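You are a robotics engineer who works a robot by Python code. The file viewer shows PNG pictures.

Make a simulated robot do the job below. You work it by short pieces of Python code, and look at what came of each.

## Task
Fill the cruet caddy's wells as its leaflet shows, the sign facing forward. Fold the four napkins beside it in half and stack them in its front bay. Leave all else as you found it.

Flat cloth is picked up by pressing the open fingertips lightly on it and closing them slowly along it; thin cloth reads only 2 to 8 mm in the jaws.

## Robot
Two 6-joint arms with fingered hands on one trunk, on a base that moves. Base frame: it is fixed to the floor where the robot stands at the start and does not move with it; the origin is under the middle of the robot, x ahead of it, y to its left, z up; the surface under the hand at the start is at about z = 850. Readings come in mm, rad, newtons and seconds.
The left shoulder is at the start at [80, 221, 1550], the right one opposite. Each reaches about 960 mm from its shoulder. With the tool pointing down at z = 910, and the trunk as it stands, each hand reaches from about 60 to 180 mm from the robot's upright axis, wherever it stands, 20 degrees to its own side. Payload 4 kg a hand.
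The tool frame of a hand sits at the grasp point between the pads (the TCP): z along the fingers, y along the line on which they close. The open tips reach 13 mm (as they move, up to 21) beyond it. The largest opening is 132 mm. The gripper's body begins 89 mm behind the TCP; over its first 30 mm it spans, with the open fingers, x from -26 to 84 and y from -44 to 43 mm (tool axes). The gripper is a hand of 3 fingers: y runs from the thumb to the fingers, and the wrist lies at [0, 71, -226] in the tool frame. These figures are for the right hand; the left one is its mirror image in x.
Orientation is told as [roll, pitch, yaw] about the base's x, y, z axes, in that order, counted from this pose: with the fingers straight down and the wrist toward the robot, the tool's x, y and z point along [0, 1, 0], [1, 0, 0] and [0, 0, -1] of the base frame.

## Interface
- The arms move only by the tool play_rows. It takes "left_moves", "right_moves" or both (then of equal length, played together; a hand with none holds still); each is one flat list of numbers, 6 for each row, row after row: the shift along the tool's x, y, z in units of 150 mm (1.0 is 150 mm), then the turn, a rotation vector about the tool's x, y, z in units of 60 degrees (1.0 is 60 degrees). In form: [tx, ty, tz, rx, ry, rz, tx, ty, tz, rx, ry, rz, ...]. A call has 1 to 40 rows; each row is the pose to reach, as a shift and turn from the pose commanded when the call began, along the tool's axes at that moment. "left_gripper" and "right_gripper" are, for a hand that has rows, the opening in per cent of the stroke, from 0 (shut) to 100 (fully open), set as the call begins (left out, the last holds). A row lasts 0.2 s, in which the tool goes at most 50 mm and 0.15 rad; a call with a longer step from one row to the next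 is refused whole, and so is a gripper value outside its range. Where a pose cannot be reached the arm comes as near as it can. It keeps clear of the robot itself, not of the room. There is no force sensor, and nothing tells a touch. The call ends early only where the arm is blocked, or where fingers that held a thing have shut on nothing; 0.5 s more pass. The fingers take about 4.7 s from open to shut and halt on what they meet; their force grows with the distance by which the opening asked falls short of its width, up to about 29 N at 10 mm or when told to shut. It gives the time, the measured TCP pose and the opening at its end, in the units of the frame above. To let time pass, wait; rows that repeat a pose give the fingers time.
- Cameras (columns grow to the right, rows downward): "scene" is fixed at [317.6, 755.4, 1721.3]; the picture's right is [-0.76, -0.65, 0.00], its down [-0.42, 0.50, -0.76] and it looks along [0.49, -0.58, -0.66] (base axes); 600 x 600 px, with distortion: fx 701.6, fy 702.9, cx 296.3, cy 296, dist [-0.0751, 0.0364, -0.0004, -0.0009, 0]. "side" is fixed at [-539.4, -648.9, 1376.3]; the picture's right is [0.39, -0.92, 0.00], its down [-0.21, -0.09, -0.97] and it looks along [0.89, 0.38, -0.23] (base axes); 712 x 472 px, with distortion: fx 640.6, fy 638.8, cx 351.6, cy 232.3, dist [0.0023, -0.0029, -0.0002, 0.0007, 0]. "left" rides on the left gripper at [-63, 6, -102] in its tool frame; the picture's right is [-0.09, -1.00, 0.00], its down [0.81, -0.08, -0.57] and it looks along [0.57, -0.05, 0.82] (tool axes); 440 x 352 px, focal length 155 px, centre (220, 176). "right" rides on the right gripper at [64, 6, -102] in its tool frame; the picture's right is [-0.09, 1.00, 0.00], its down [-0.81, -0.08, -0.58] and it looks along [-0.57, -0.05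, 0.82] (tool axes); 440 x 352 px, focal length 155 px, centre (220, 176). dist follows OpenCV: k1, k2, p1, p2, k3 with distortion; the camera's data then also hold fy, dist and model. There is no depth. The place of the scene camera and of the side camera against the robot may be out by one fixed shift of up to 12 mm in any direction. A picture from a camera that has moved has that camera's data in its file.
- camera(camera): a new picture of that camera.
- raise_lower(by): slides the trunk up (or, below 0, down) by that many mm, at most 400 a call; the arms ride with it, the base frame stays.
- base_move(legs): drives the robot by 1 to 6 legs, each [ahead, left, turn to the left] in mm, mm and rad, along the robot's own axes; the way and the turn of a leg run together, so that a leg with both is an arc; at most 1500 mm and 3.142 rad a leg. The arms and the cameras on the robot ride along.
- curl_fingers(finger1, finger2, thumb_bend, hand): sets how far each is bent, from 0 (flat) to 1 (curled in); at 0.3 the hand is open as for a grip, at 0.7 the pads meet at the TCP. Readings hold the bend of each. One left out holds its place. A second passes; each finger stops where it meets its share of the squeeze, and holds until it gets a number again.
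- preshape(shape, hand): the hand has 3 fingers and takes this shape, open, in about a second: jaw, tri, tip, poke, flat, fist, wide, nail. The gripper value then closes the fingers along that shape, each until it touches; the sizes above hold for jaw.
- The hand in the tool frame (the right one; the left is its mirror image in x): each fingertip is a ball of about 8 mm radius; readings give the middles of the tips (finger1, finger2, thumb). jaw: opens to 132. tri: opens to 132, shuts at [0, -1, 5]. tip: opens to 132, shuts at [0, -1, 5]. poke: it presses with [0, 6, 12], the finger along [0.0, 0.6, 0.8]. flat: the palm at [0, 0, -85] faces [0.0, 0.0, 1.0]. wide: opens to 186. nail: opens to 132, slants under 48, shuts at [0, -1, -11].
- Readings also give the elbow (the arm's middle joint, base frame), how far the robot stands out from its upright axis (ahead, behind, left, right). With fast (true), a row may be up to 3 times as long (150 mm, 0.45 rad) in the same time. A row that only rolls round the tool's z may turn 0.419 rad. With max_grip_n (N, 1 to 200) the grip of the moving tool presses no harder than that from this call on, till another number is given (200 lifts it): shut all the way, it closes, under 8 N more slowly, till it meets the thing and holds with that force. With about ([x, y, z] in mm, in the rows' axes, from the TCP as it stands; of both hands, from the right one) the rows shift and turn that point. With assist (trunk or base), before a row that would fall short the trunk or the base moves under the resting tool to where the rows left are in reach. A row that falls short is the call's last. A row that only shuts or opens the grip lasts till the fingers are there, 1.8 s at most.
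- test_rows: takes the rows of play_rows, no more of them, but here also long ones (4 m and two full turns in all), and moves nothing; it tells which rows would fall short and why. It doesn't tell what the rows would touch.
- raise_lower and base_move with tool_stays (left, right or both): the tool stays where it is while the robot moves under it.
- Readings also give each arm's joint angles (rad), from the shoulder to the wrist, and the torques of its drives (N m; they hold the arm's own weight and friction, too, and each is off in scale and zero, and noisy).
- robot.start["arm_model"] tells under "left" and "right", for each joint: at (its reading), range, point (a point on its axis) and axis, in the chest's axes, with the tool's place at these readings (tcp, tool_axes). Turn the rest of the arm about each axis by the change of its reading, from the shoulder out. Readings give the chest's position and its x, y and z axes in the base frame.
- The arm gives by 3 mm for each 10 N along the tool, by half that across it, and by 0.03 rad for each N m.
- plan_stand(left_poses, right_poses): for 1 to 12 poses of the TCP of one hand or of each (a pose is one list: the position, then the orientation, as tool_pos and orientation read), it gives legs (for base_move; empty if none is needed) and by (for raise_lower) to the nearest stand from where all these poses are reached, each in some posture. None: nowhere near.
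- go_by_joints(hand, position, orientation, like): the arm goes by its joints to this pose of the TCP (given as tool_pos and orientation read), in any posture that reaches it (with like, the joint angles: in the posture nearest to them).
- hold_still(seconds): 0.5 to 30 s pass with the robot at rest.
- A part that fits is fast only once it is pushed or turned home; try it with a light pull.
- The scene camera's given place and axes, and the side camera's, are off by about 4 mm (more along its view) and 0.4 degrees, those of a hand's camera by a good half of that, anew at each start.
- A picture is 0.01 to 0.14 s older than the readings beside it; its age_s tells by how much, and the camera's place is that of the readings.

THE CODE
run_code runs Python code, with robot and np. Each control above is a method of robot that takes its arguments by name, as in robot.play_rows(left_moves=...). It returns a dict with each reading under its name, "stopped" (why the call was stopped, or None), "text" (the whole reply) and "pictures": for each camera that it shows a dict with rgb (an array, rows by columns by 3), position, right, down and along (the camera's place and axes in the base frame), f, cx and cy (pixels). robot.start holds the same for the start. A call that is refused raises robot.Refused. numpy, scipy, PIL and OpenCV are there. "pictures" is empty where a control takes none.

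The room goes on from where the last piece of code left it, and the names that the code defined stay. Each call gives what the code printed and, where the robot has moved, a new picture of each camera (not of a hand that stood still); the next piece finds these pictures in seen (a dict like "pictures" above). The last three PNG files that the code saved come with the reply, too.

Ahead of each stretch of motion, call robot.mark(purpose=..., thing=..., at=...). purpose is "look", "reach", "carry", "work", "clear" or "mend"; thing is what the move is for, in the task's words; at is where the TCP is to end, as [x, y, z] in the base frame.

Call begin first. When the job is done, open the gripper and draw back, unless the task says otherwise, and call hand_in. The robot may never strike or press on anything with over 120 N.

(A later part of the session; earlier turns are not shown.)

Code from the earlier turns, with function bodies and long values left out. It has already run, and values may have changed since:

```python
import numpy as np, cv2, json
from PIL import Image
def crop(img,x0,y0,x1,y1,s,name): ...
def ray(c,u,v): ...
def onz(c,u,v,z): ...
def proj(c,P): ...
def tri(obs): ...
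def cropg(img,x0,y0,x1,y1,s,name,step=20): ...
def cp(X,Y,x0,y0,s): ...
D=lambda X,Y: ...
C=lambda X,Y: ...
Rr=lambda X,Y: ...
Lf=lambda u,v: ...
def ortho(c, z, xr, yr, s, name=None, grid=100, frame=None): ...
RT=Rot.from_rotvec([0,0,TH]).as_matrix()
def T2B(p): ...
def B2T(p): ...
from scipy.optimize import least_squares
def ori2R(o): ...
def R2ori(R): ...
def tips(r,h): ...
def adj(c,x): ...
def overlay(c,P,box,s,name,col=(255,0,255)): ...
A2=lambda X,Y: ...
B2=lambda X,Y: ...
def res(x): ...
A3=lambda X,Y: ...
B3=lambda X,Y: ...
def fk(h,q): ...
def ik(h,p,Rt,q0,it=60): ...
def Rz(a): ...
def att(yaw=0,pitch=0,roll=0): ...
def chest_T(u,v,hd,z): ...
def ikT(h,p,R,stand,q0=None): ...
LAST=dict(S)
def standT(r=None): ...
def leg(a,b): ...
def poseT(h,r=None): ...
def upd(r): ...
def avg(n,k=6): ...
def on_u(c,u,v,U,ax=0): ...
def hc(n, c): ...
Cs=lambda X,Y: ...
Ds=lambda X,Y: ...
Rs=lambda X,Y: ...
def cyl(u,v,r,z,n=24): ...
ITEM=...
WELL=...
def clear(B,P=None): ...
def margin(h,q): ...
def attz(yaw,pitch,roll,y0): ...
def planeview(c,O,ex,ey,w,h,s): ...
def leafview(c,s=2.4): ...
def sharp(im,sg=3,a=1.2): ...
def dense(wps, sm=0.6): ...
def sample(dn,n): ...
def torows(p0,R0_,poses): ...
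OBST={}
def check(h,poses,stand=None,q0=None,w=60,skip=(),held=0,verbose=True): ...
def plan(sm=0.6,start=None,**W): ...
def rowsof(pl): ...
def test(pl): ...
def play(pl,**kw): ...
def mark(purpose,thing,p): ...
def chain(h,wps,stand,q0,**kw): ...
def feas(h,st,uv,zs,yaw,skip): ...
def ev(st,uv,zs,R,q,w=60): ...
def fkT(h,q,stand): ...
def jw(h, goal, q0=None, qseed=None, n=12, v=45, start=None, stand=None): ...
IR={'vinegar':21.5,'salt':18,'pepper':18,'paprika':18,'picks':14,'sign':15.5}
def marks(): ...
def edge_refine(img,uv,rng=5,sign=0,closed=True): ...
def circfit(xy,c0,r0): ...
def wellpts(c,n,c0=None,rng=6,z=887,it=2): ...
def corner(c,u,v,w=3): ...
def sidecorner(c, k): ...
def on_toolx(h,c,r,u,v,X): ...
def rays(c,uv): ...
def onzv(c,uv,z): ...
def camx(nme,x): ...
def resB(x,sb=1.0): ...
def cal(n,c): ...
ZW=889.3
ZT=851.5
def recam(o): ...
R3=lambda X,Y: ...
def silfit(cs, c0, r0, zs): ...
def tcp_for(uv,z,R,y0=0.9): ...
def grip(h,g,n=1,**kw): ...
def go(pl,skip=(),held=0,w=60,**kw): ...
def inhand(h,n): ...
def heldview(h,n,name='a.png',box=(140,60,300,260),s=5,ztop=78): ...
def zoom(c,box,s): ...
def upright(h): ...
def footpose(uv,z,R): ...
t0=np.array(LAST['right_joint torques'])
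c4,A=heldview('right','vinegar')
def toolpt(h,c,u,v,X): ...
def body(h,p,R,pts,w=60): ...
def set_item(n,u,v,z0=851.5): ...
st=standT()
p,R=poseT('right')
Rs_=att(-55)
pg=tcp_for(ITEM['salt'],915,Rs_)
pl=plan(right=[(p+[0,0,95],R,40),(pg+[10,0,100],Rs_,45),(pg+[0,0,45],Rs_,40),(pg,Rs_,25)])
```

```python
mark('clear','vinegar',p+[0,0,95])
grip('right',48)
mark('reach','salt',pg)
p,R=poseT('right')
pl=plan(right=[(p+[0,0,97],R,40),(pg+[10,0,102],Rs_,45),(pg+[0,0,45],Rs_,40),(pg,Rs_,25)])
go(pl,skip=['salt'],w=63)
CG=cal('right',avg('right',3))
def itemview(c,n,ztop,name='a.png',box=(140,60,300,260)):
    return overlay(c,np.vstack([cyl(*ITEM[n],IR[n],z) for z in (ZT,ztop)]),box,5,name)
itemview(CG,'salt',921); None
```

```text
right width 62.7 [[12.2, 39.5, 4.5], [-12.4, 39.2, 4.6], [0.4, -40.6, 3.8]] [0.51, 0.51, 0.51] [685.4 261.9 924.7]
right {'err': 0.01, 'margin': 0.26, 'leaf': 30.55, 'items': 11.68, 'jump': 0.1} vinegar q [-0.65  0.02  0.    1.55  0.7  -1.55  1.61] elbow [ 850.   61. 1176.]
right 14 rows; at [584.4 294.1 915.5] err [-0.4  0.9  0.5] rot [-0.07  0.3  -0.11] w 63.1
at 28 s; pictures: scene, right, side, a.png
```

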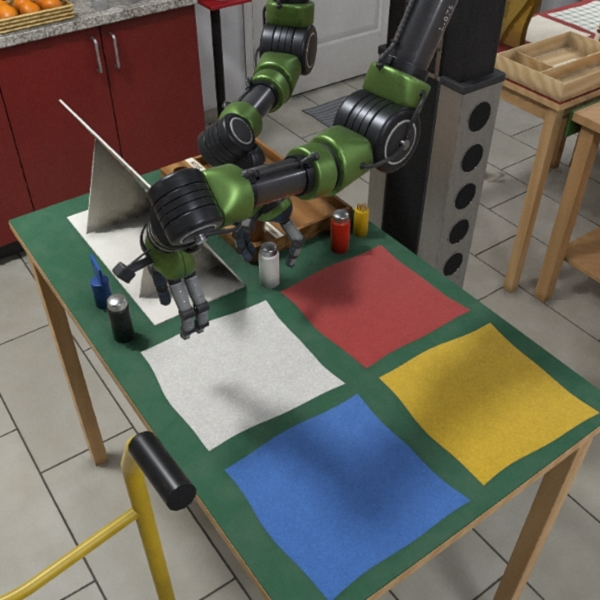

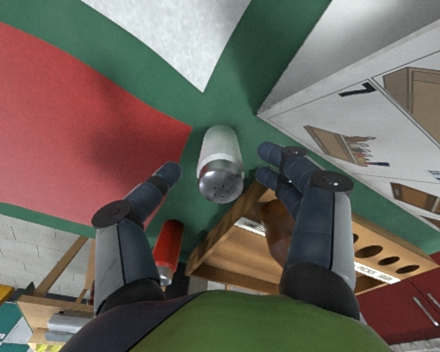

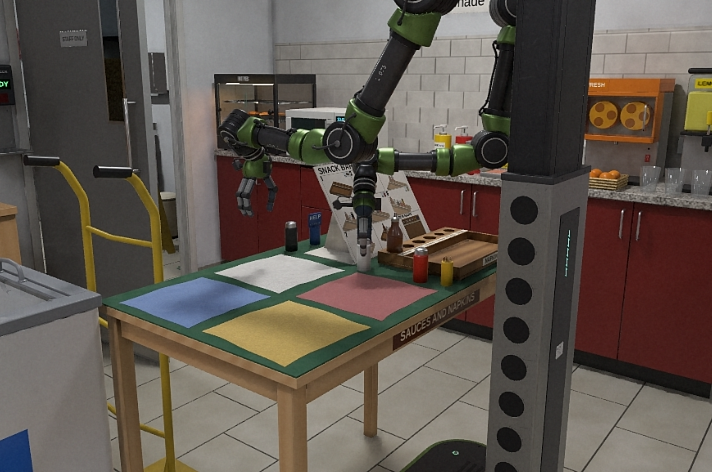

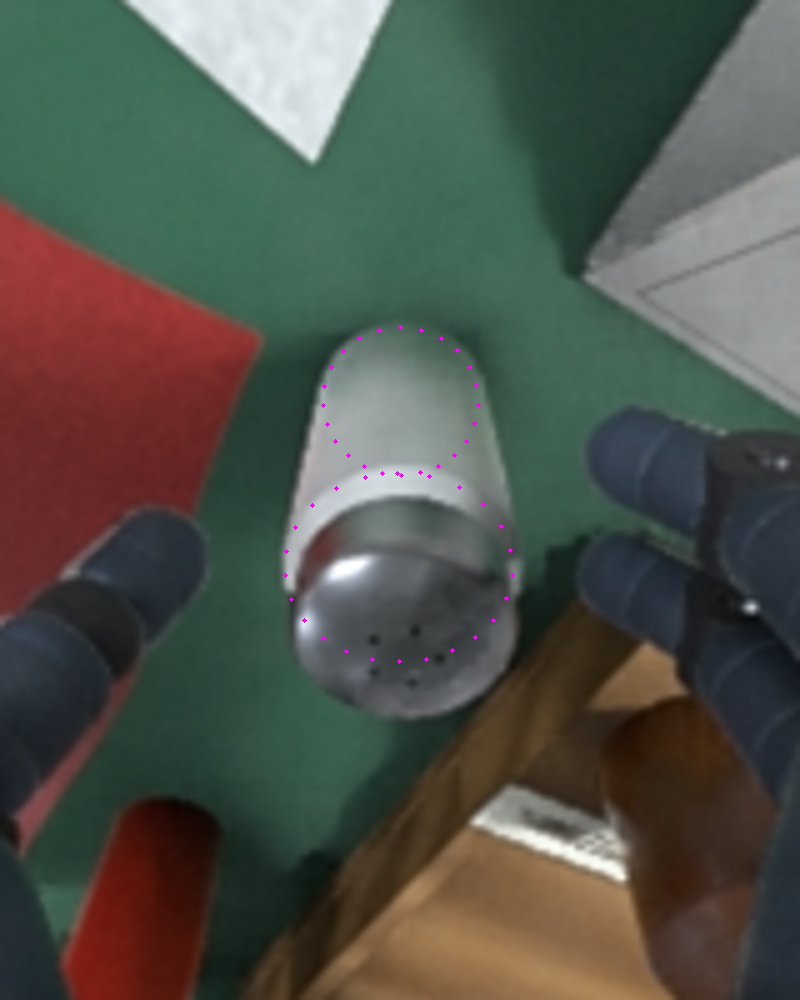

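```python
def toolcam(h,c):
    p,R=poseT(h); d=dict(c); d['position']=R.T@(B2T(c['position'])-p)
    for k in ['right','down','along']: d[k]=R.T@(np.array(c[k])@RT)
    return d
def outline(ct,x,zf,ht,r,hmax=None):
    # outline of a held cylinder in tool axes: foot (x0,x1) at tool z=zf, top (x2,x3) ht higher
    f=np.array([x[0],x[1],zf]); t=np.array([x[2],x[3],zf-ht]); o=ct['position']
    d=(f+t)[:2]/2-o[:2]; D=np.linalg.norm(d); a0=np.arctan2(-d[1],-d[0]); be=np.arccos(r/D)
    ring=lambda c_,a:c_+r*np.stack([np.cos(a),np.sin(a),0*a],-1)
    s=np.linspace(0.05,hmax or 0.75,9)[:,None]
    return [ring(f+(t-f)*s,np.full(9,a0+be)),ring(f+(t-f)*s,np.full(9,a0-be)),ring(f,np.linspace(a0-be+.15,a0+be-.15,15)),ring(t,np.linspace(a0-.8,a0+.8,11))]
def heldfit(ct,x0,zf,ht,r,rng=2.5,fitr=False,name=None,hmax=None,use=(0,1,2,3)):
    x=np.array([*x0,r],float)
    for it in range(3):
        E=[edge_refine(ct['rgb'],proj(ct,P),rng if it==0 else 1.5,closed=False)[0] for P in outline(ct,x,zf,ht,x[4],hmax)]
        def rs(y):
            out=[(y[:4]-x0)/3,[(y[4]-r)/(1 if fitr else .01)]]
            for k,(P,e) in enumerate(zip(outline(ct,y,zf,ht,y[4],hmax),E)):
                if len(e)==0 or k not in use: continue
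                uv=proj(ct,P); a,b=uv[:-1],uv[1:]; m=(a+b)/2; n=np.stack([(b-a)[:,1],-(b-a)[:,0]],1); n/=np.linalg.norm(n,axis=1)[:,None]
                i=np.argmin(np.linalg.norm(e[:,None]-m[None],axis=2),1); out.append(np.sum((e-m[i])*n[i],1)/0.3)
            return np.concatenate(out)
        x=least_squares(rs,x,loss='cauchy').x
    A=overlay(ct,np.vstack(outline(ct,x,zf,ht,x[4],hmax)),(170,100,270,220),7,name)
    return x,A
HB,HA=inhand('right','salt'); TG=toolcam('right',CG)
xg,Ag=heldfit(TG,np.r_[HB[:2],(HB+HA*70)[:2]],HB[2],70,18,fitr=True); print(HB,HA,xg)
r=grip('right',0,max_grip_n=9); assert 29<r['right_width']<39
p0,R=poseT('right'); Rw=att(-135); ph=np.array([*WELL['salt'],ZW+8])-Rw@HB
mark('carry','salt',ph-[0,0,34])
go(plan(right=[(p0+[0,-5,55],R,25),((615,195,978),att(-85),40),((730,170,978),att(-125),45),(ph+[0,-25,15],Rw,35),(ph+[0,0,10],Rw,20),(ph,Rw,12)]),skip=['salt'],w=36,held=66)
c2=cal('right',avg('right',3)); xh,Ah=heldfit(toolcam('right',c2),xg[:4],HB[2],70,xg[4]); print(xh)
Image.fromarray(np.hstack([Ag,Ah])).save('a.png')
for n in ['pepper','paprika']: print(n,wellpts(c2,n,z=ZW,rng=2)[1],WELL[n])
```

```text
[-1.06  1.06 63.99] [ 0. -0. -1.] [-1.75  1.27 -1.24  1.47 19.39]
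right width 31.6 [[12.4, 25.1, 4.7], [-12.1, 25.8, 5.2], [0.2, -23.2, 4.0]] [0.6, 0.6, 0.61] [584.6 293.9 914.9]
right {'err': 0.03, 'margin': 0.22, 'leaf': 28.66, 'items': 13.62, 'jump': 0.14} vinegar q [-0.37 -0.48  0.    2.12  0.31 -1.01  2.66] elbow [ 930. -106. 1200.]
right 18 rows; at [753.2 263.3 961.3] err [ 0.4 -0.1  0. ] rot [0.08 0.08 0.08] w 30.9
[ 0.    1.31 -0.42  2.85 19.39]
pepper [815.61 261.89  19.96] (np.float64(814.4954077538872), np.float64(261.85187645377067))
paprika [877.25 261.79  19.89] (np.float64(875.8343523582134), np.float64(261.6677491360298))
at 34 s; pictures: scene, right, side, a.png
```

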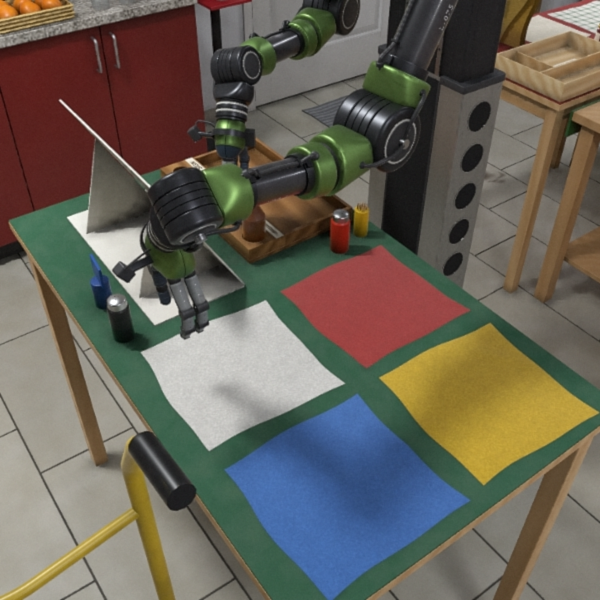

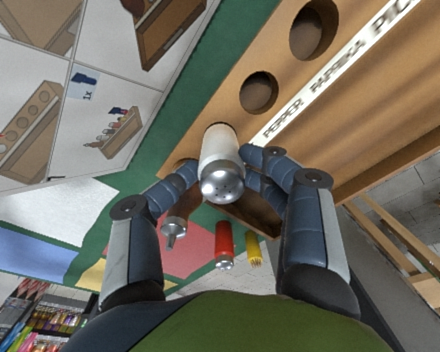

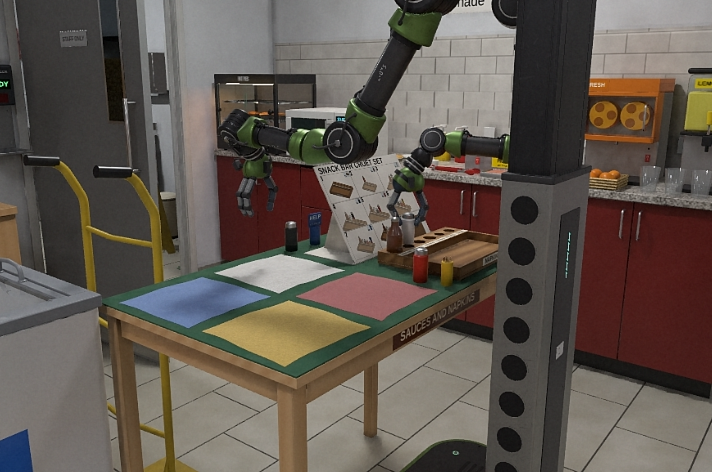

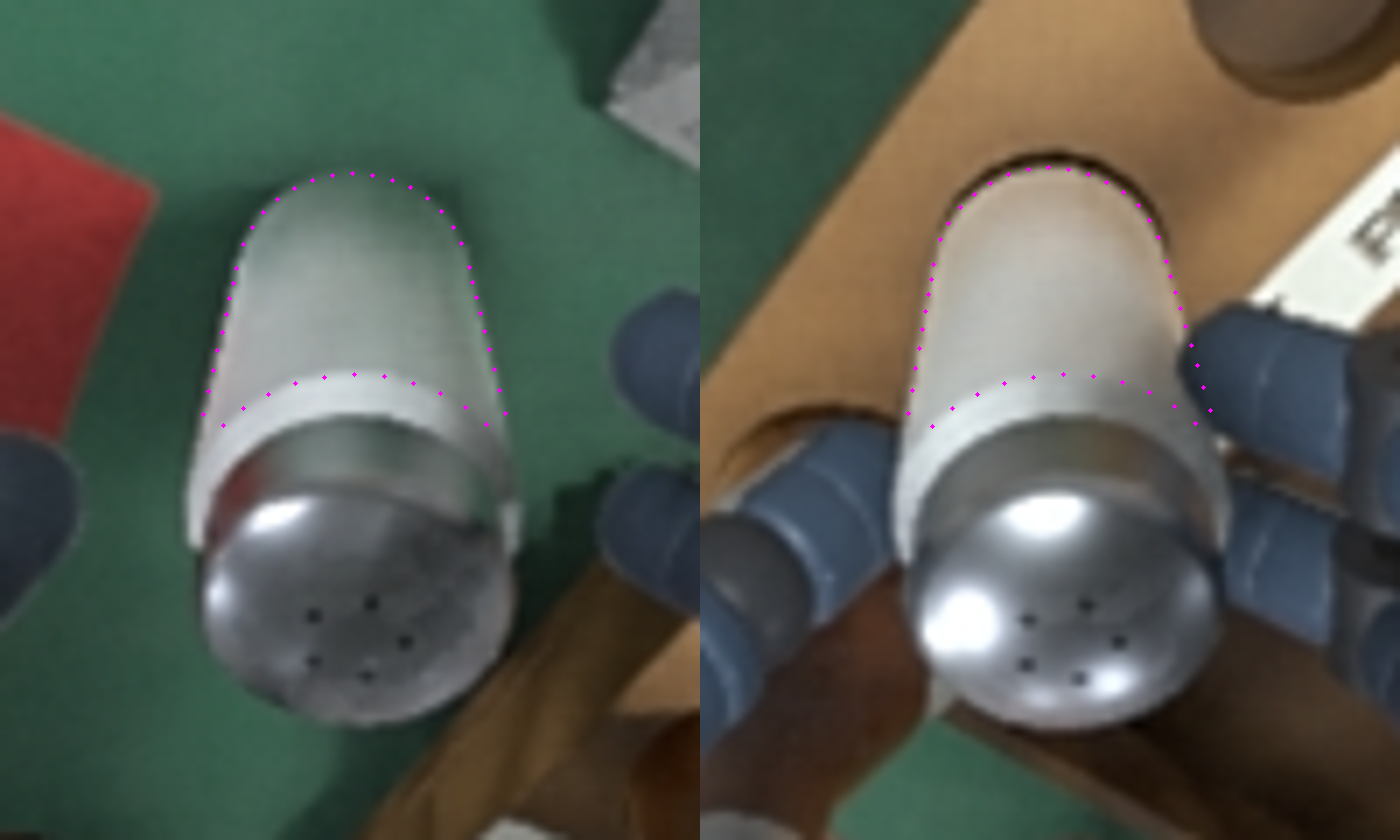

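```python
def wellarc(h,c,n,r,span=1.0,rng=1.6):
    o=B2T(c['position']); x=np.array(WELL[n]); a0=np.arctan2(*(o[:2]-x)[::-1])
    for it in range(2):
        a=np.linspace(a0-span,a0+span,25); uv=proj(c,T2B(np.c_[x[0]+r*np.cos(a),x[1]+r*np.sin(a),np.full(25,ZW)]))
        t=np.gradient(uv,axis=0); nn=np.c_[t[:,1],-t[:,0]]; sg=np.sign(np.mean(np.sum(nn*(uv-proj(c,T2B([*x,ZW]))),1)))
        e,st=edge_refine(c['rgb'],uv,rng,sign=sg,closed=False); xy=onzv(c,e,ZW)
        so=least_squares(lambda y:np.hypot(*(xy-y).T)-r,x,loss='cauchy',f_scale=0.3); x=so.x
    return x,len(e),np.abs(so.fun).mean()
wl=wellarc('right',c2,'salt',19.9); print(wl,WELL['salt'])
def sethand(xg,xh,ht):
    global HB,HA
    HB=HB+np.r_[xh[:2]-xg[:2],0]; HA=HA+np.r_[((xh[2:4]-xh[:2])-(xg[2:4]-xg[:2]))/ht,0]; HA/=np.linalg.norm(HA)
sethand(xg,xh,70); p,R=poseT('right'); print(HB,HA,p+R@HB)
def insert(h,n,wl,w):
    R=upright(h)
    go(plan(sm=0.4,**{h:[(footpose(wl,894,R),R,10),(footpose(wl,884,R),R,7)]}),skip=[n],w=w)
    p,R=poseT(h); f=p+R@HB; print('foot',f)
    c=cal(h,avg(h,2))
    return f,c
assert np.linalg.norm(wl[0]-WELL['salt'])<1.8
f,c3=insert('right','salt',(wl[0]+np.array(WELL['salt'])+[0.6,0])/2,36)
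x3,A3_=heldfit(toolcam('right',c3),xh[:4],HB[2],70,xg[4],use=(0,1,3),name='a.png'); print(x3)
```

```text
(array([754.37, 262.24]), 25, np.float64(0.24679262966996304)) (np.float64(752.8369757452891), np.float64(261.93659532916325))
[ 0.69  1.1  63.99] [-0.01  0.01 -1.  ] [754.39 263.11 897.3 ]
right {'err': 0.05, 'margin': 0.35, 'leaf': 82.73, 'items': 19.85, 'jump': 0.02} vinegar q [-0.37 -0.47  0.    2.08  0.32 -1.    2.64] elbow [ 927. -102. 1198.]
right 3 rows; at [752.4 263.6 948.3] err [-0.1  0.1  0.3] rot [-0.06 -0.17 -0.  ] w 30.9
foot [753.99 262.11 884.33]
[-0.13  1.38 -0.34  2.9  19.4 ]
at 35 s; pictures: scene, right, side, a.png
```

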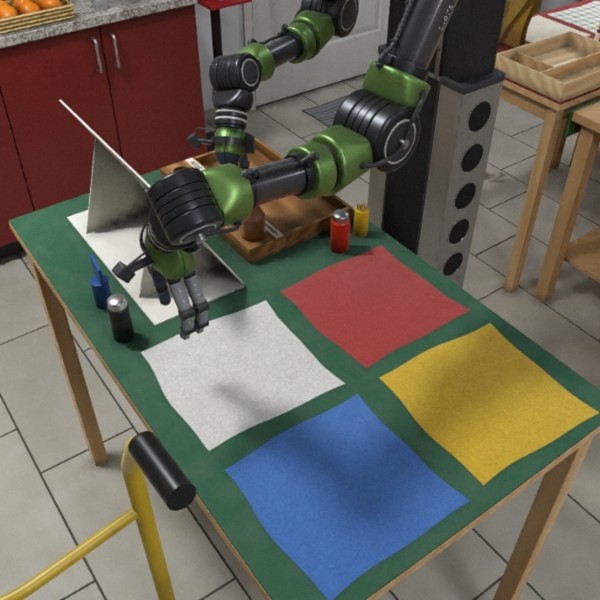

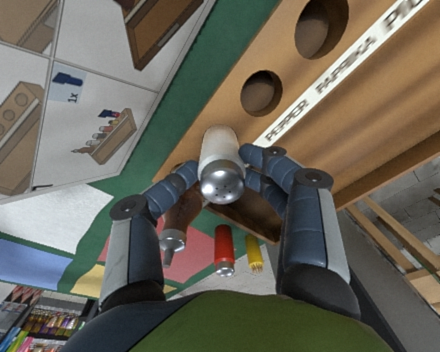

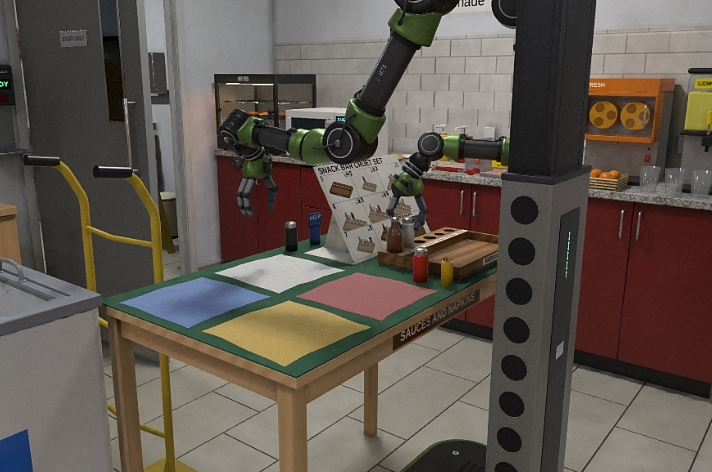

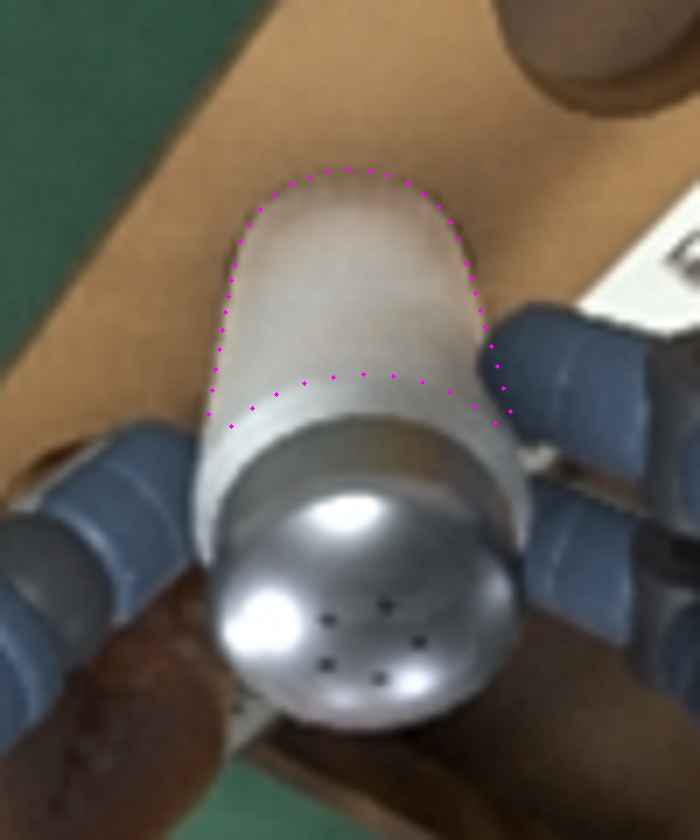

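```python
def seat(h,n,w):
    p,R=poseT(h); f=p+R@HB
    go(plan(sm=0.4,**{h:[(p+[0,0,861.6-f[2]],R,7)]}),skip=[n],w=w)
    p,R=poseT(h); f=p+R@HB; print('seated foot',f); set_item(n,f[0],f[1],863.3); return f
f=seat('right','salt',36); assert f[2]<864.5
p,R=poseT('right'); mark('clear','salt',p+[0,0,50])
grip('right',42)
p,R=poseT('right'); Rp=att(-75); pg=tcp_for(ITEM['paprika'],915,Rp,1.2)
Rl=att(90); pgl=tcp_for(ITEM['pepper'],915,Rl,1.2)
pl=plan(right=[(p+[0,0,55],R,30),((745,170,985),att(-125),40),(pg+[5,0,68],Rp,45),(pg+[0,0,35],Rp,30),(pg,Rp,20)],left=[(pgl+[-10,0,68],Rl,40),(pgl+[0,0,35],Rl,30),(pgl,Rl,20)])
check('right',pl['right'],skip=['salt'],w=56); check('right',pl['right'],skip=['paprika'],w=56); check('left',pl['left'],w=56);  check('left',pl['left'],skip=['pepper'],w=56)
print(len(pl['left']),robot.test_rows(**rowsof(pl))['text'][:200])
```

```text
right {'err': 0.05, 'margin': 0.35, 'leaf': 71.44, 'items': 14.01, 'jump': 0.02} vinegar q [-0.37 -0.46  0.    2.01  0.33 -0.94  2.63] elbow [ 927.  -99. 1197.]
right 5 rows; at [751.8 263.5 926.4] err [-0.6 -0.1  0.8] rot [0. 0. 0.] w 30.9
seated foot [753.41 261.96 862.43]
right width 54.4 [[12.9, 35.0, 5.5], [-11.5, 35.3, 5.3], [0.0, -35.7, 3.9]] [0.54, 0.53, 0.54] [751.9 263.2 925.6]
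right {'err': 0.03, 'margin': 0.28, 'leaf': 71.52, 'items': 11.36, 'jump': 0.12} paprika q [-1.09 -0.36  0.    1.91  0.52 -1.06  2.26] elbow [ 963.  -19. 1185.]
right {'err': 0.03, 'margin': 0.28, 'leaf': 71.52, 'items': 10.69, 'jump': 0.12} salt q [-1.09 -0.36  0.    1.91  0.52 -1.06  2.26] elbow [ 963.  -19. 1185.]
left {'err': 0.03, 'margin': 0.25, 'leaf': 42.62, 'items': 9.39, 'jump': 0.07} sign q [-0.19  0.65  0.    0.63  0.73 -1.23  1.52] elbow [ 483.  275. 1275.]
left {'err': 0.03, 'margin': 0.25, 'leaf': 42.62, 'items': 9.39, 'jump': 0.07} sign q [-0.19  0.65  0.    0.63  0.73 -1.23  1.52] elbow [ 483.  275. 1275.]
16 every row is in reach
left fingertips at the last pose, as now bent (base frame): [[1086.0, 288.0, 910.0], [1080.0, 264.0, 910.0], [1164.0, 255.0, 911.0]]
right fingertips at the last pose, as now ben
at 37 s; pictures: scene, right, side
```

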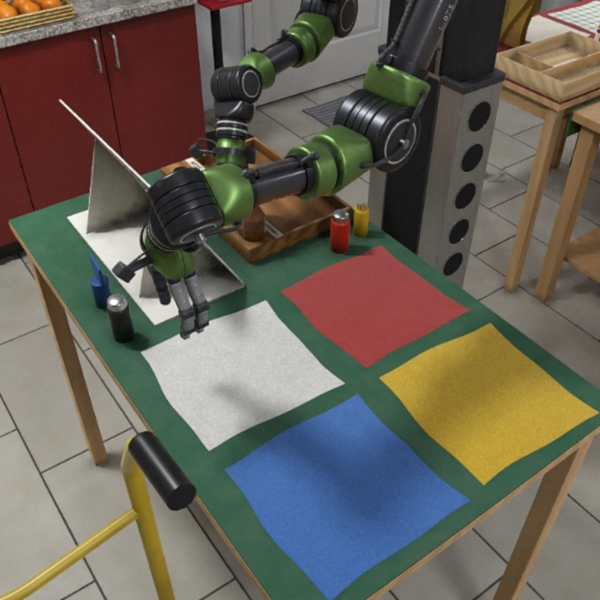

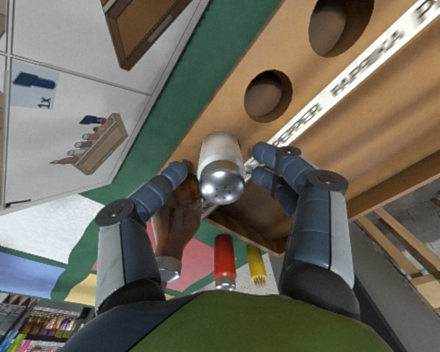

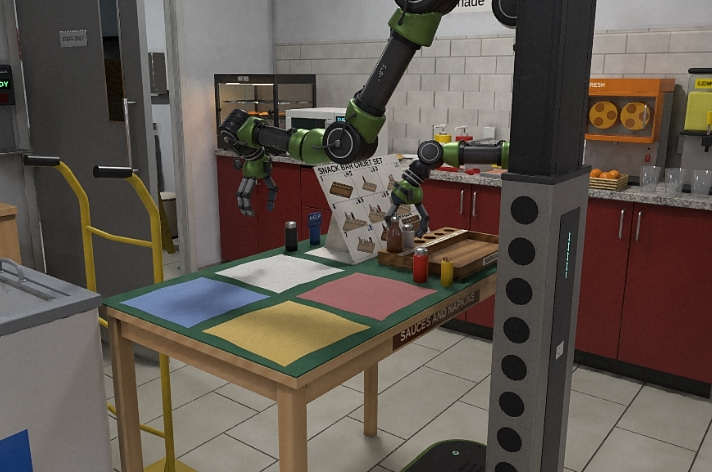

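```python
mark('reach','pepper and paprika',pgl)
play(pl,left_gripper=42)
CGr=cal('right',avg('right',3)); CGl=cal('left',avg('left',3))
H={}
for h,n,c in [('right','paprika',CGr),('left','pepper',CGl)]:
    b,a=inhand(h,n); x,A=heldfit(toolcam(h,c),np.r_[b[:2],(b+a*70)[:2]],b[2],70,18.7,rng=3.5); H[h]=dict(b=b,a=a,xg=x,A=A); print(h,b,a,x)
Image.fromarray(np.hstack([H['right']['A'],H['left']['A']])).save('a.png')
overlay(CGl,np.vstack([cyl(*ITEM['sign'],15.6,z) for z in (ZT,908)]+[T2B([[683.2,581.2,952],[737.4,575.7,951]])]),(250,60,440,220),6,'b.png'); None
```

```text
right 16 rows; at [591.7 118.2 915.4] err [0.1 0.4 0.4] rot [-0.14  0.08 -0.45] w 54.9
left 16 rows; at [611.7 586.6 914.9] err [ 0.5  0.4 -0.1] rot [-0.12  0.17  0.37] w 54.9
right [-0.18  1.11 63.9 ] [-0. -0. -1.] [-0.82  1.58 -0.67  1.76 18.7 ]
left [ 0.25  1.5  63.41] [ 0.  0. -1.] [ 0.24 -0.26  0.4   0.91 18.7 ]
at 41 s; pictures: scene, right, left, side, a.png, b.png
```

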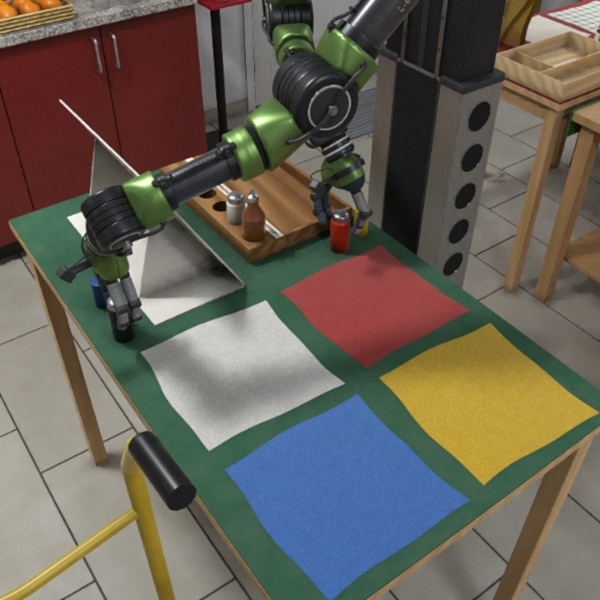

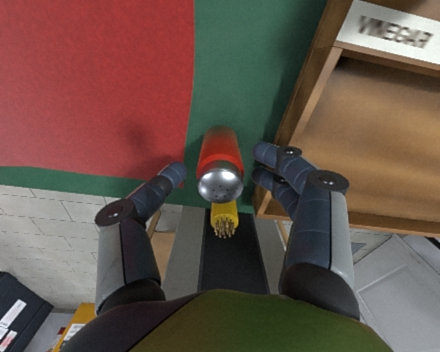

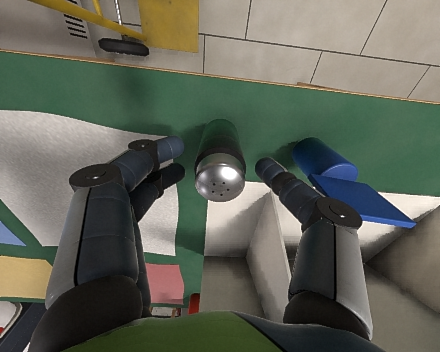

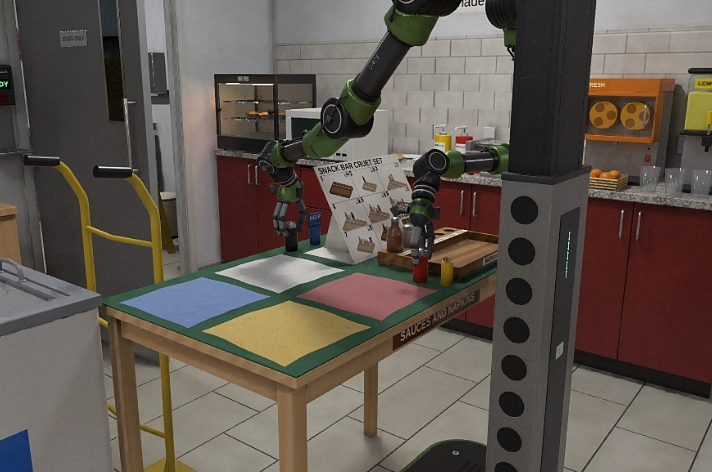

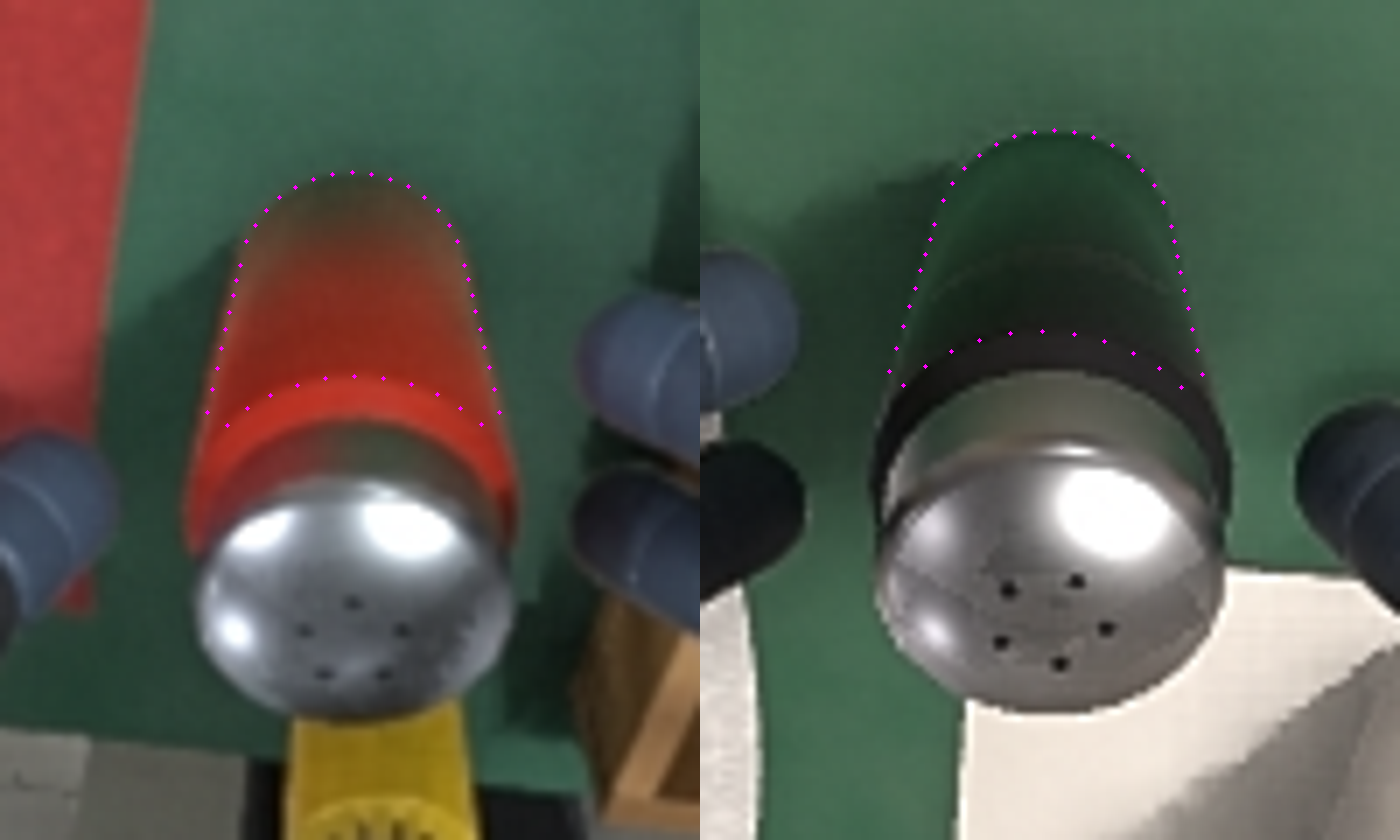

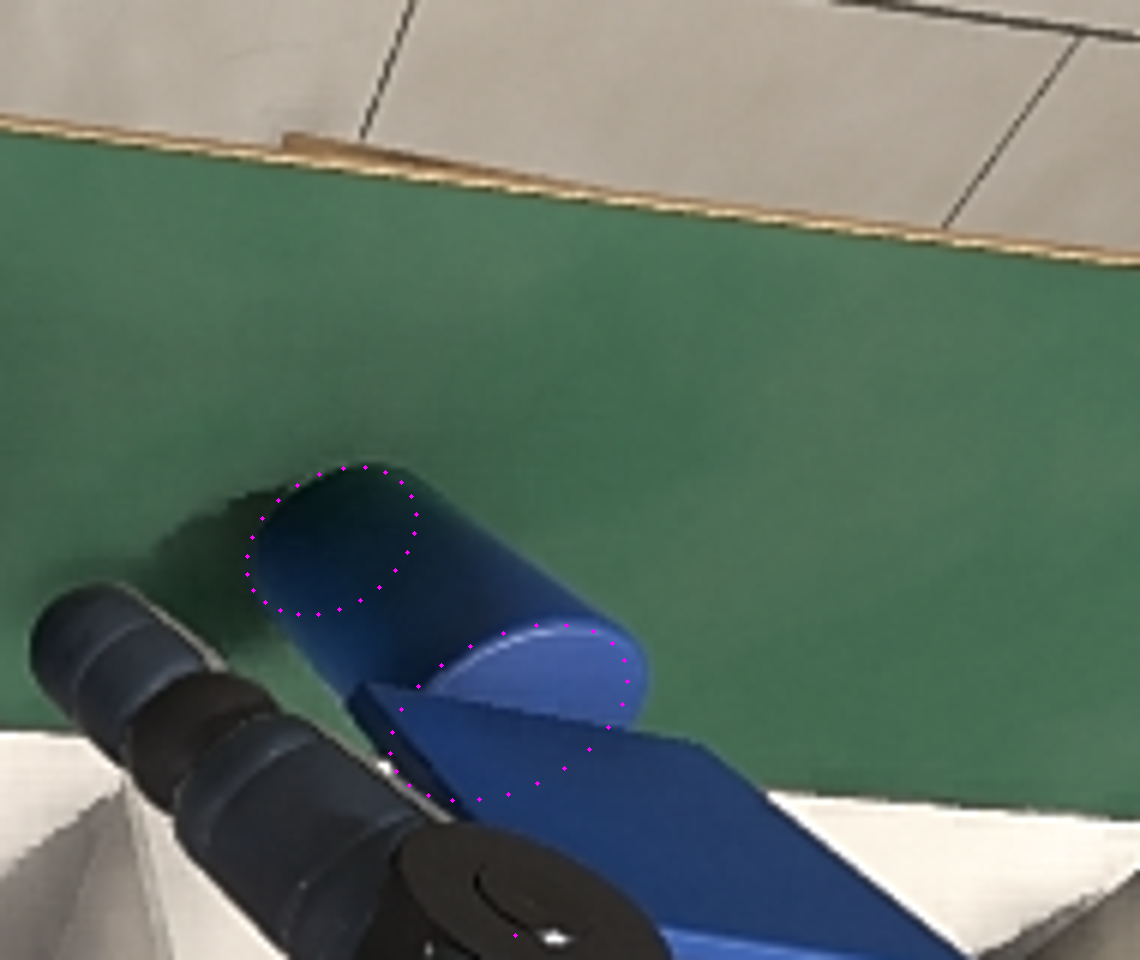

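```python
r=upd(robot.play_rows(left_moves=[0.]*6,right_moves=[0.]*6,left_gripper=0,right_gripper=0,max_grip_n=9)); print(r['left_width'],r['right_width'],r['left_fingertips'],r['right_fingertips'])
assert 28<r['left_width']<39 and 28<r['right_width']<39
for k in ['pepper','paprika','picks','sign']: WELL[k]=(WELL[k][0]+1.0,WELL[k][1])
pl0,Rl=poseT('left'); pr0,Rr_=poseT('right'); Rw=att(35); ph=np.array([*WELL['pepper'],ZW+8])-Rw@H['left']['b']
Wl=[(pl0+[0,0,30],Rl,25),((505,560,975),att(90),45),((505,350,985),att(85),45),((590,200,980),att(60),45),((730,170,975),att(38),45),(ph+[0,-30,14],Rw,35),(ph+[0,0,10],Rw,20),(ph,Rw,12)]
Wr=[(pr0+[0,0,62],Rr_,25),((760,120,985),att(-95),40),((950,125,985),att(-125),40)]
def plan2(lead,**W):
    # each hand keeps its own pace; the one that is done first holds still
    pls={h:plan(**{h:w})[h] for h,w in W.items()}; n=max(len(v)+lead.get(h,0) for h,v in pls.items())
    return {h:[poseT(h)]*lead.get(h,0)+v+[v[-1]]*(n-len(v)-lead.get(h,0)) for h,v in pls.items()}
def armgap(pl):
    st=standT(); q={h:np.array(LAST[h+'_joint angles']) for h in ['left','right']}; m=[]
    for i in range(len(next(iter(pl.values())))):
        B={}
        for h in q:
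            p,R=pl[h][i] if h in pl else poseT(h); q[h],e,pts=ikT(h,p,R,st,q0=q[h]); B[h]=body(h,p,R,pts,40)
        m.append(min(np.linalg.norm(a-b)-ra-rb for a,ra in B['left'] for b,rb in B['right']))
    return round(min(m))
pl=plan2({},left=Wl,right=Wr)
check('left',pl['left'],skip=['pepper','paprika'],w=34,held=66); check('right',pl['right'],skip=['paprika','pepper'],w=34,held=66); print(armgap(pl),len(pl['left']))
print(robot.test_rows(**rowsof(pl))['text'][:300])
```

```text
31.8 31.8 [[-12.0, 23.2, 5.2], [11.3, 21.9, 5.2], [0.4, -24.0, 3.1]] [[12.1, 24.1, 5.0], [-11.6, 24.4, 4.6], [0.4, -22.8, 3.3]]
left {'err': 0.05, 'margin': 0.19, 'leaf': 39.49, 'items': 16.12, 'jump': 0.18} sign q [-0.86  0.19  0.    1.49  0.71 -1.72  1.56] elbow [ 517.   93. 1189.]
right {'err': 0.03, 'margin': 0.06, 'leaf': 194.7, 'items': 30.59, 'jump': 0.44} picks q [ 1.14 -0.66  0.    2.28  0.64 -1.94  1.19] elbow [ 696.  -60. 1230.]
53 23
right hand would fall short: row 10, 11, 12, 13, 14, 15, 16, 17, 18, 19, 20, 21, 22, 23 (row 10: the arm would meet the robot's body; short by 6.0 mm and 0.017 rad; the last pose is in reach with the trunk moved by -650.0 mm; with assist the robot looks for a place from which the rows are in reach)
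at 43 s; pictures: scene, right, left, side
```

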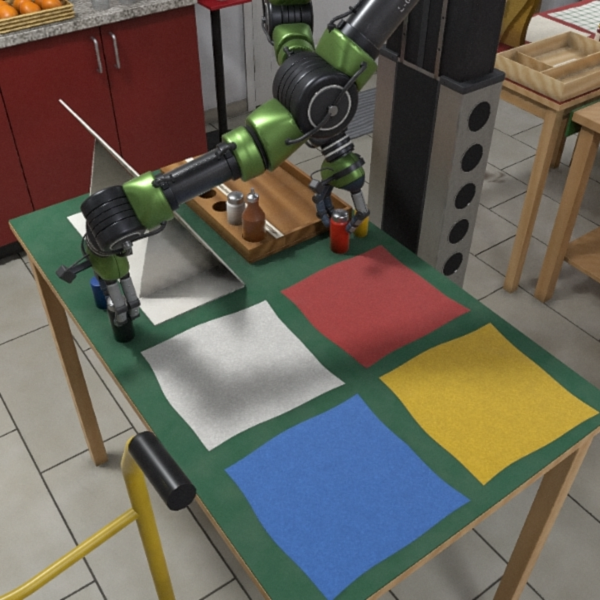

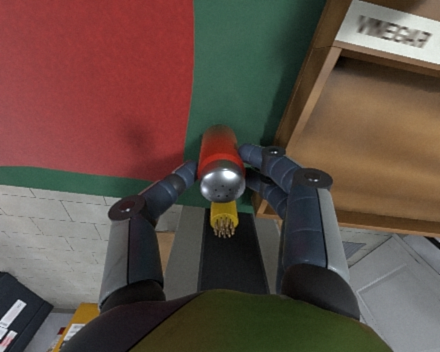

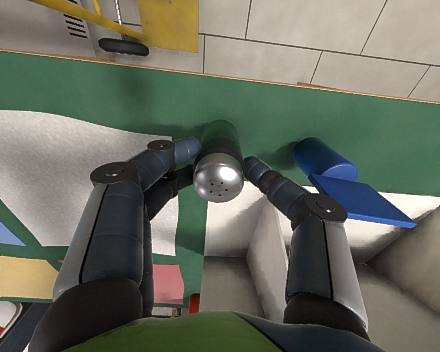

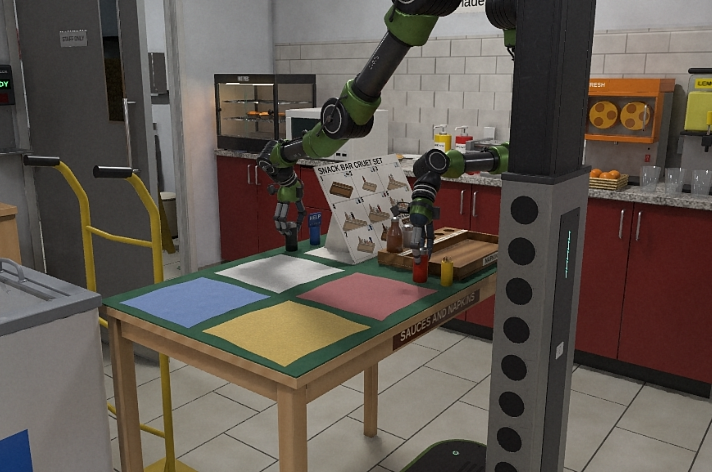

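```python
Wr=[(pr0+[0,0,62],Rr_,25),((770,165,980),att(-100),40),((900,205,978),att(-125),40),((1010,230,978),att(-135),40)]
pl=plan2({},left=Wl,right=Wr)
print(armgap(pl),len(pl['left']))
mark('carry','pepper (paprika held ready)',ph-[0,0,34])
go(pl,skip=['pepper','paprika'],w=34,held=66)
c2=cal('left',avg('left',3)); xh,Ah=heldfit(toolcam('left',c2),H['left']['xg'][:4],H['left']['b'][2],70,18.7); print(xh)
c2r=cal('right',avg('right',3)); xr,Ar=heldfit(toolcam('right',c2r),H['right']['xg'][:4],H['right']['b'][2],70,18.7); print(xr)
Image.fromarray(np.hstack([Ah,Ar])).save('a.png')
for n in ['paprika','picks']: print(n,wellpts(c2,n,z=ZW,rng=2.5)[1],WELL[n])
print(wellarc('left',c2,'pepper',19.9,rng=2.2),WELL['pepper'])
```

```text
84 23
left {'err': 0.05, 'margin': 0.19, 'leaf': 39.49, 'items': 16.12, 'jump': 0.18} sign q [-0.86  0.19  0.    1.49  0.71 -1.72  1.56] elbow [ 517.   93. 1189.]
right {'err': 0.04, 'margin': 0.27, 'leaf': 107.89, 'items': 31.17, 'jump': 0.27} picks q [ 0.87 -0.38  0.    2.11  0.7  -1.74  1.61] elbow [ 799.  -43. 1188.]
Traceback (most recent call last):
  File "code43", line 6, in <module>
    go(pl,skip=['pepper','paprika'],w=34,held=66)
    ~~^^^^^^^^^^^^^^^^^^^^^^^^^^^^^^^^^^^^^^^^^^^
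  File "code28", line 10, in go
    if 'every row is in reach' not in r['text']: raise RuntimeError(r['text'][:600])
                                                 ^^^^^^^^^^^^^^^^^^^^^^^^^^^^^^^^^^^
RuntimeError: right hand would fall short: row 11, 12, 13, 14, 15, 16, 17, 18, 19, 20, 21, 22, 23 (row 11: the arm would meet the robot's body; short by 42.0 mm and 0.122 rad; another posture of the arm reaches the last pose; with assist the robot looks for a place from which the rows are in reach)
left fingertips at the last pose, as now bent (base frame): [[1242.0, -75.0, 955.0], [1220.0, -85.0, 955.0], [1247.0, -124.0, 957.0]]
right fingertips at the last pose, as now bent (base frame): [[1443.0, -190.0, 973.0], [1422.0, -202.0, 973.0], [1408.0, -156.0, 975.0]]
at 43 s; pictures: scene, side
```

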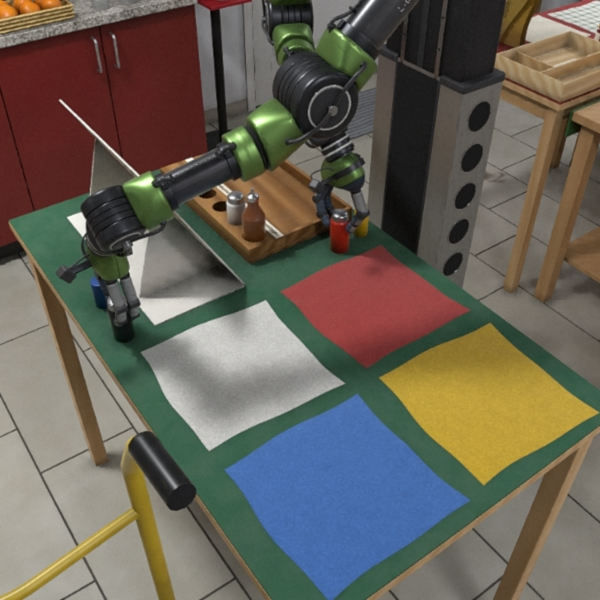

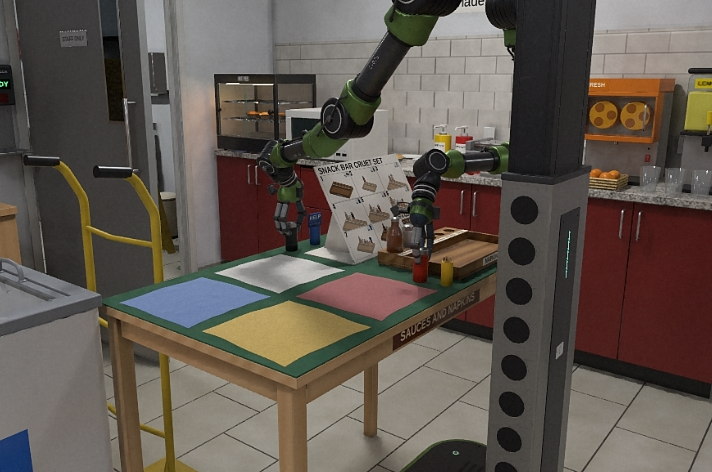

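```python
def tst(h,W):
    pl=plan(**{h:W}); 
    if len(pl[h])>40: pl={h:sample(dense([(*poseT(h),0)]+[(np.array(w[0],float),w[1],w[2]) for w in W]),40)}
    q,w=check(h,pl[h],skip=['pepper','paprika'],w=34,held=66); t=robot.test_rows(**rowsof(pl))['text'].split('\n')[0]; print('   ',len(pl[h]),t[:220]); return pl
base=[(pr0+[0,0,62],Rr_,25),((770,175,978),att(-75),40)]
tst('right',base+[((900,225,972),att(-80),40),((1020,250,972),att(-120),40)])
tst('right',base+[((900,225,972),att(-80),40),((1020,250,972),att(-120),40),((877,262,965),att(-128),40),((877,262,925),att(-128),40)])
tst('right',base+[((900,225,972),att(-80),40),((1020,250,972),att(-120),40),((877,262,965),att(-135),40),((877,262,925),att(-135),40)])
tst('right',base+[((900,235,972),att(-80),40),((935,262,960),att(-125),40),((935,262,915),att(-125),40)])
tst('right',base+[((900,235,972),att(-80),40),((935,262,960),att(-105),40),((935,262,915),att(-105),40)])
tst('right',base+[((900,235,972),att(-80),40),((935,262,960),att(-65),40),((935,262,915),att(-65),40)]); None
```

```text
right {'err': 5.2, 'margin': 0.0, 'leaf': 87.62, 'items': 31.14, 'jump': 0.22} picks q [ 0.82 -0.27  0.    2.01  0.7  -1.89  1.45] elbow [ 830.  -20. 1179.]
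    18 right hand would fall short: row 12, 13, 14, 15, 16, 17, 18 (row 12: the arm would meet the robot's body; short by 36.0 mm and 0.052 rad; another posture of the arm reaches the last pose; with assist the robot looks for 
right {'err': 4.92, 'margin': 0.0, 'leaf': 54.7, 'items': 31.11, 'jump': 0.22} picks q [ 0.28 -0.48  0.    2.01  0.66 -1.3   1.85] elbow [ 840. -109. 1199.]
    23 right hand would fall short: row 12, 13, 14, 15, 16, 17, 18, 19, 20, 21, 22, 23 (row 12: the arm would meet the robot's body; short by 32.0 mm and 0.052 rad; another posture of the arm reaches the last pose; with assist 
right {'err': 4.92, 'margin': 0.0, 'leaf': 54.7, 'items': 31.11, 'jump': 0.22} picks q [ 0.26 -0.5   0.    2.03  0.63 -1.21  1.97] elbow [ 841. -117. 1202.]
    23 right hand would fall short: row 12, 13, 14, 15, 16, 17, 18, 19, 20, 21, 22, 23 (row 12: the arm would meet the robot's body; short by 32.0 mm and 0.052 rad; another posture of the arm reaches the last pose; with assist 
right {'err': 0.03, 'margin': 0.0, 'leaf': 51.5, 'items': 31.12, 'jump': 0.22} picks q [ 0.53 -0.4   0.    1.94  0.7  -1.49  1.61] elbow [ 821.  -73. 1190.]
    20 right hand would fall short: row 12 (row 12: the arm would meet the robot's body; short by 22.0 mm and 0.035 rad; another posture of the arm reaches the last pose; with assist the robot looks for a place from which the r
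right {'err': 0.03, 'margin': 0.0, 'leaf': 51.5, 'items': 31.14, 'jump': 0.22} picks q [ 0.52 -0.34  0.    1.89  0.68 -1.72  1.36] elbow [ 834.  -53. 1183.]
    17 every row is in reach
right {'err': 49.67, 'margin': 0.0, 'leaf': 51.5, 'items': 31.12, 'jump': 0.22} picks q [ 0.43 -0.23  0.    1.81  0.5  -2.01  0.85] elbow [ 858.  -20. 1176.]
    16 right hand would fall short: row 12, 13, 14, 15, 16 (row 12: joint 5 at its end (1 is at the shoulder); short by 13.0 mm and 0.0 rad; no clear posture reaches the last pose from here; it does with the base -71.0 mm ahead
at 43 s; pictures: scene, side
```

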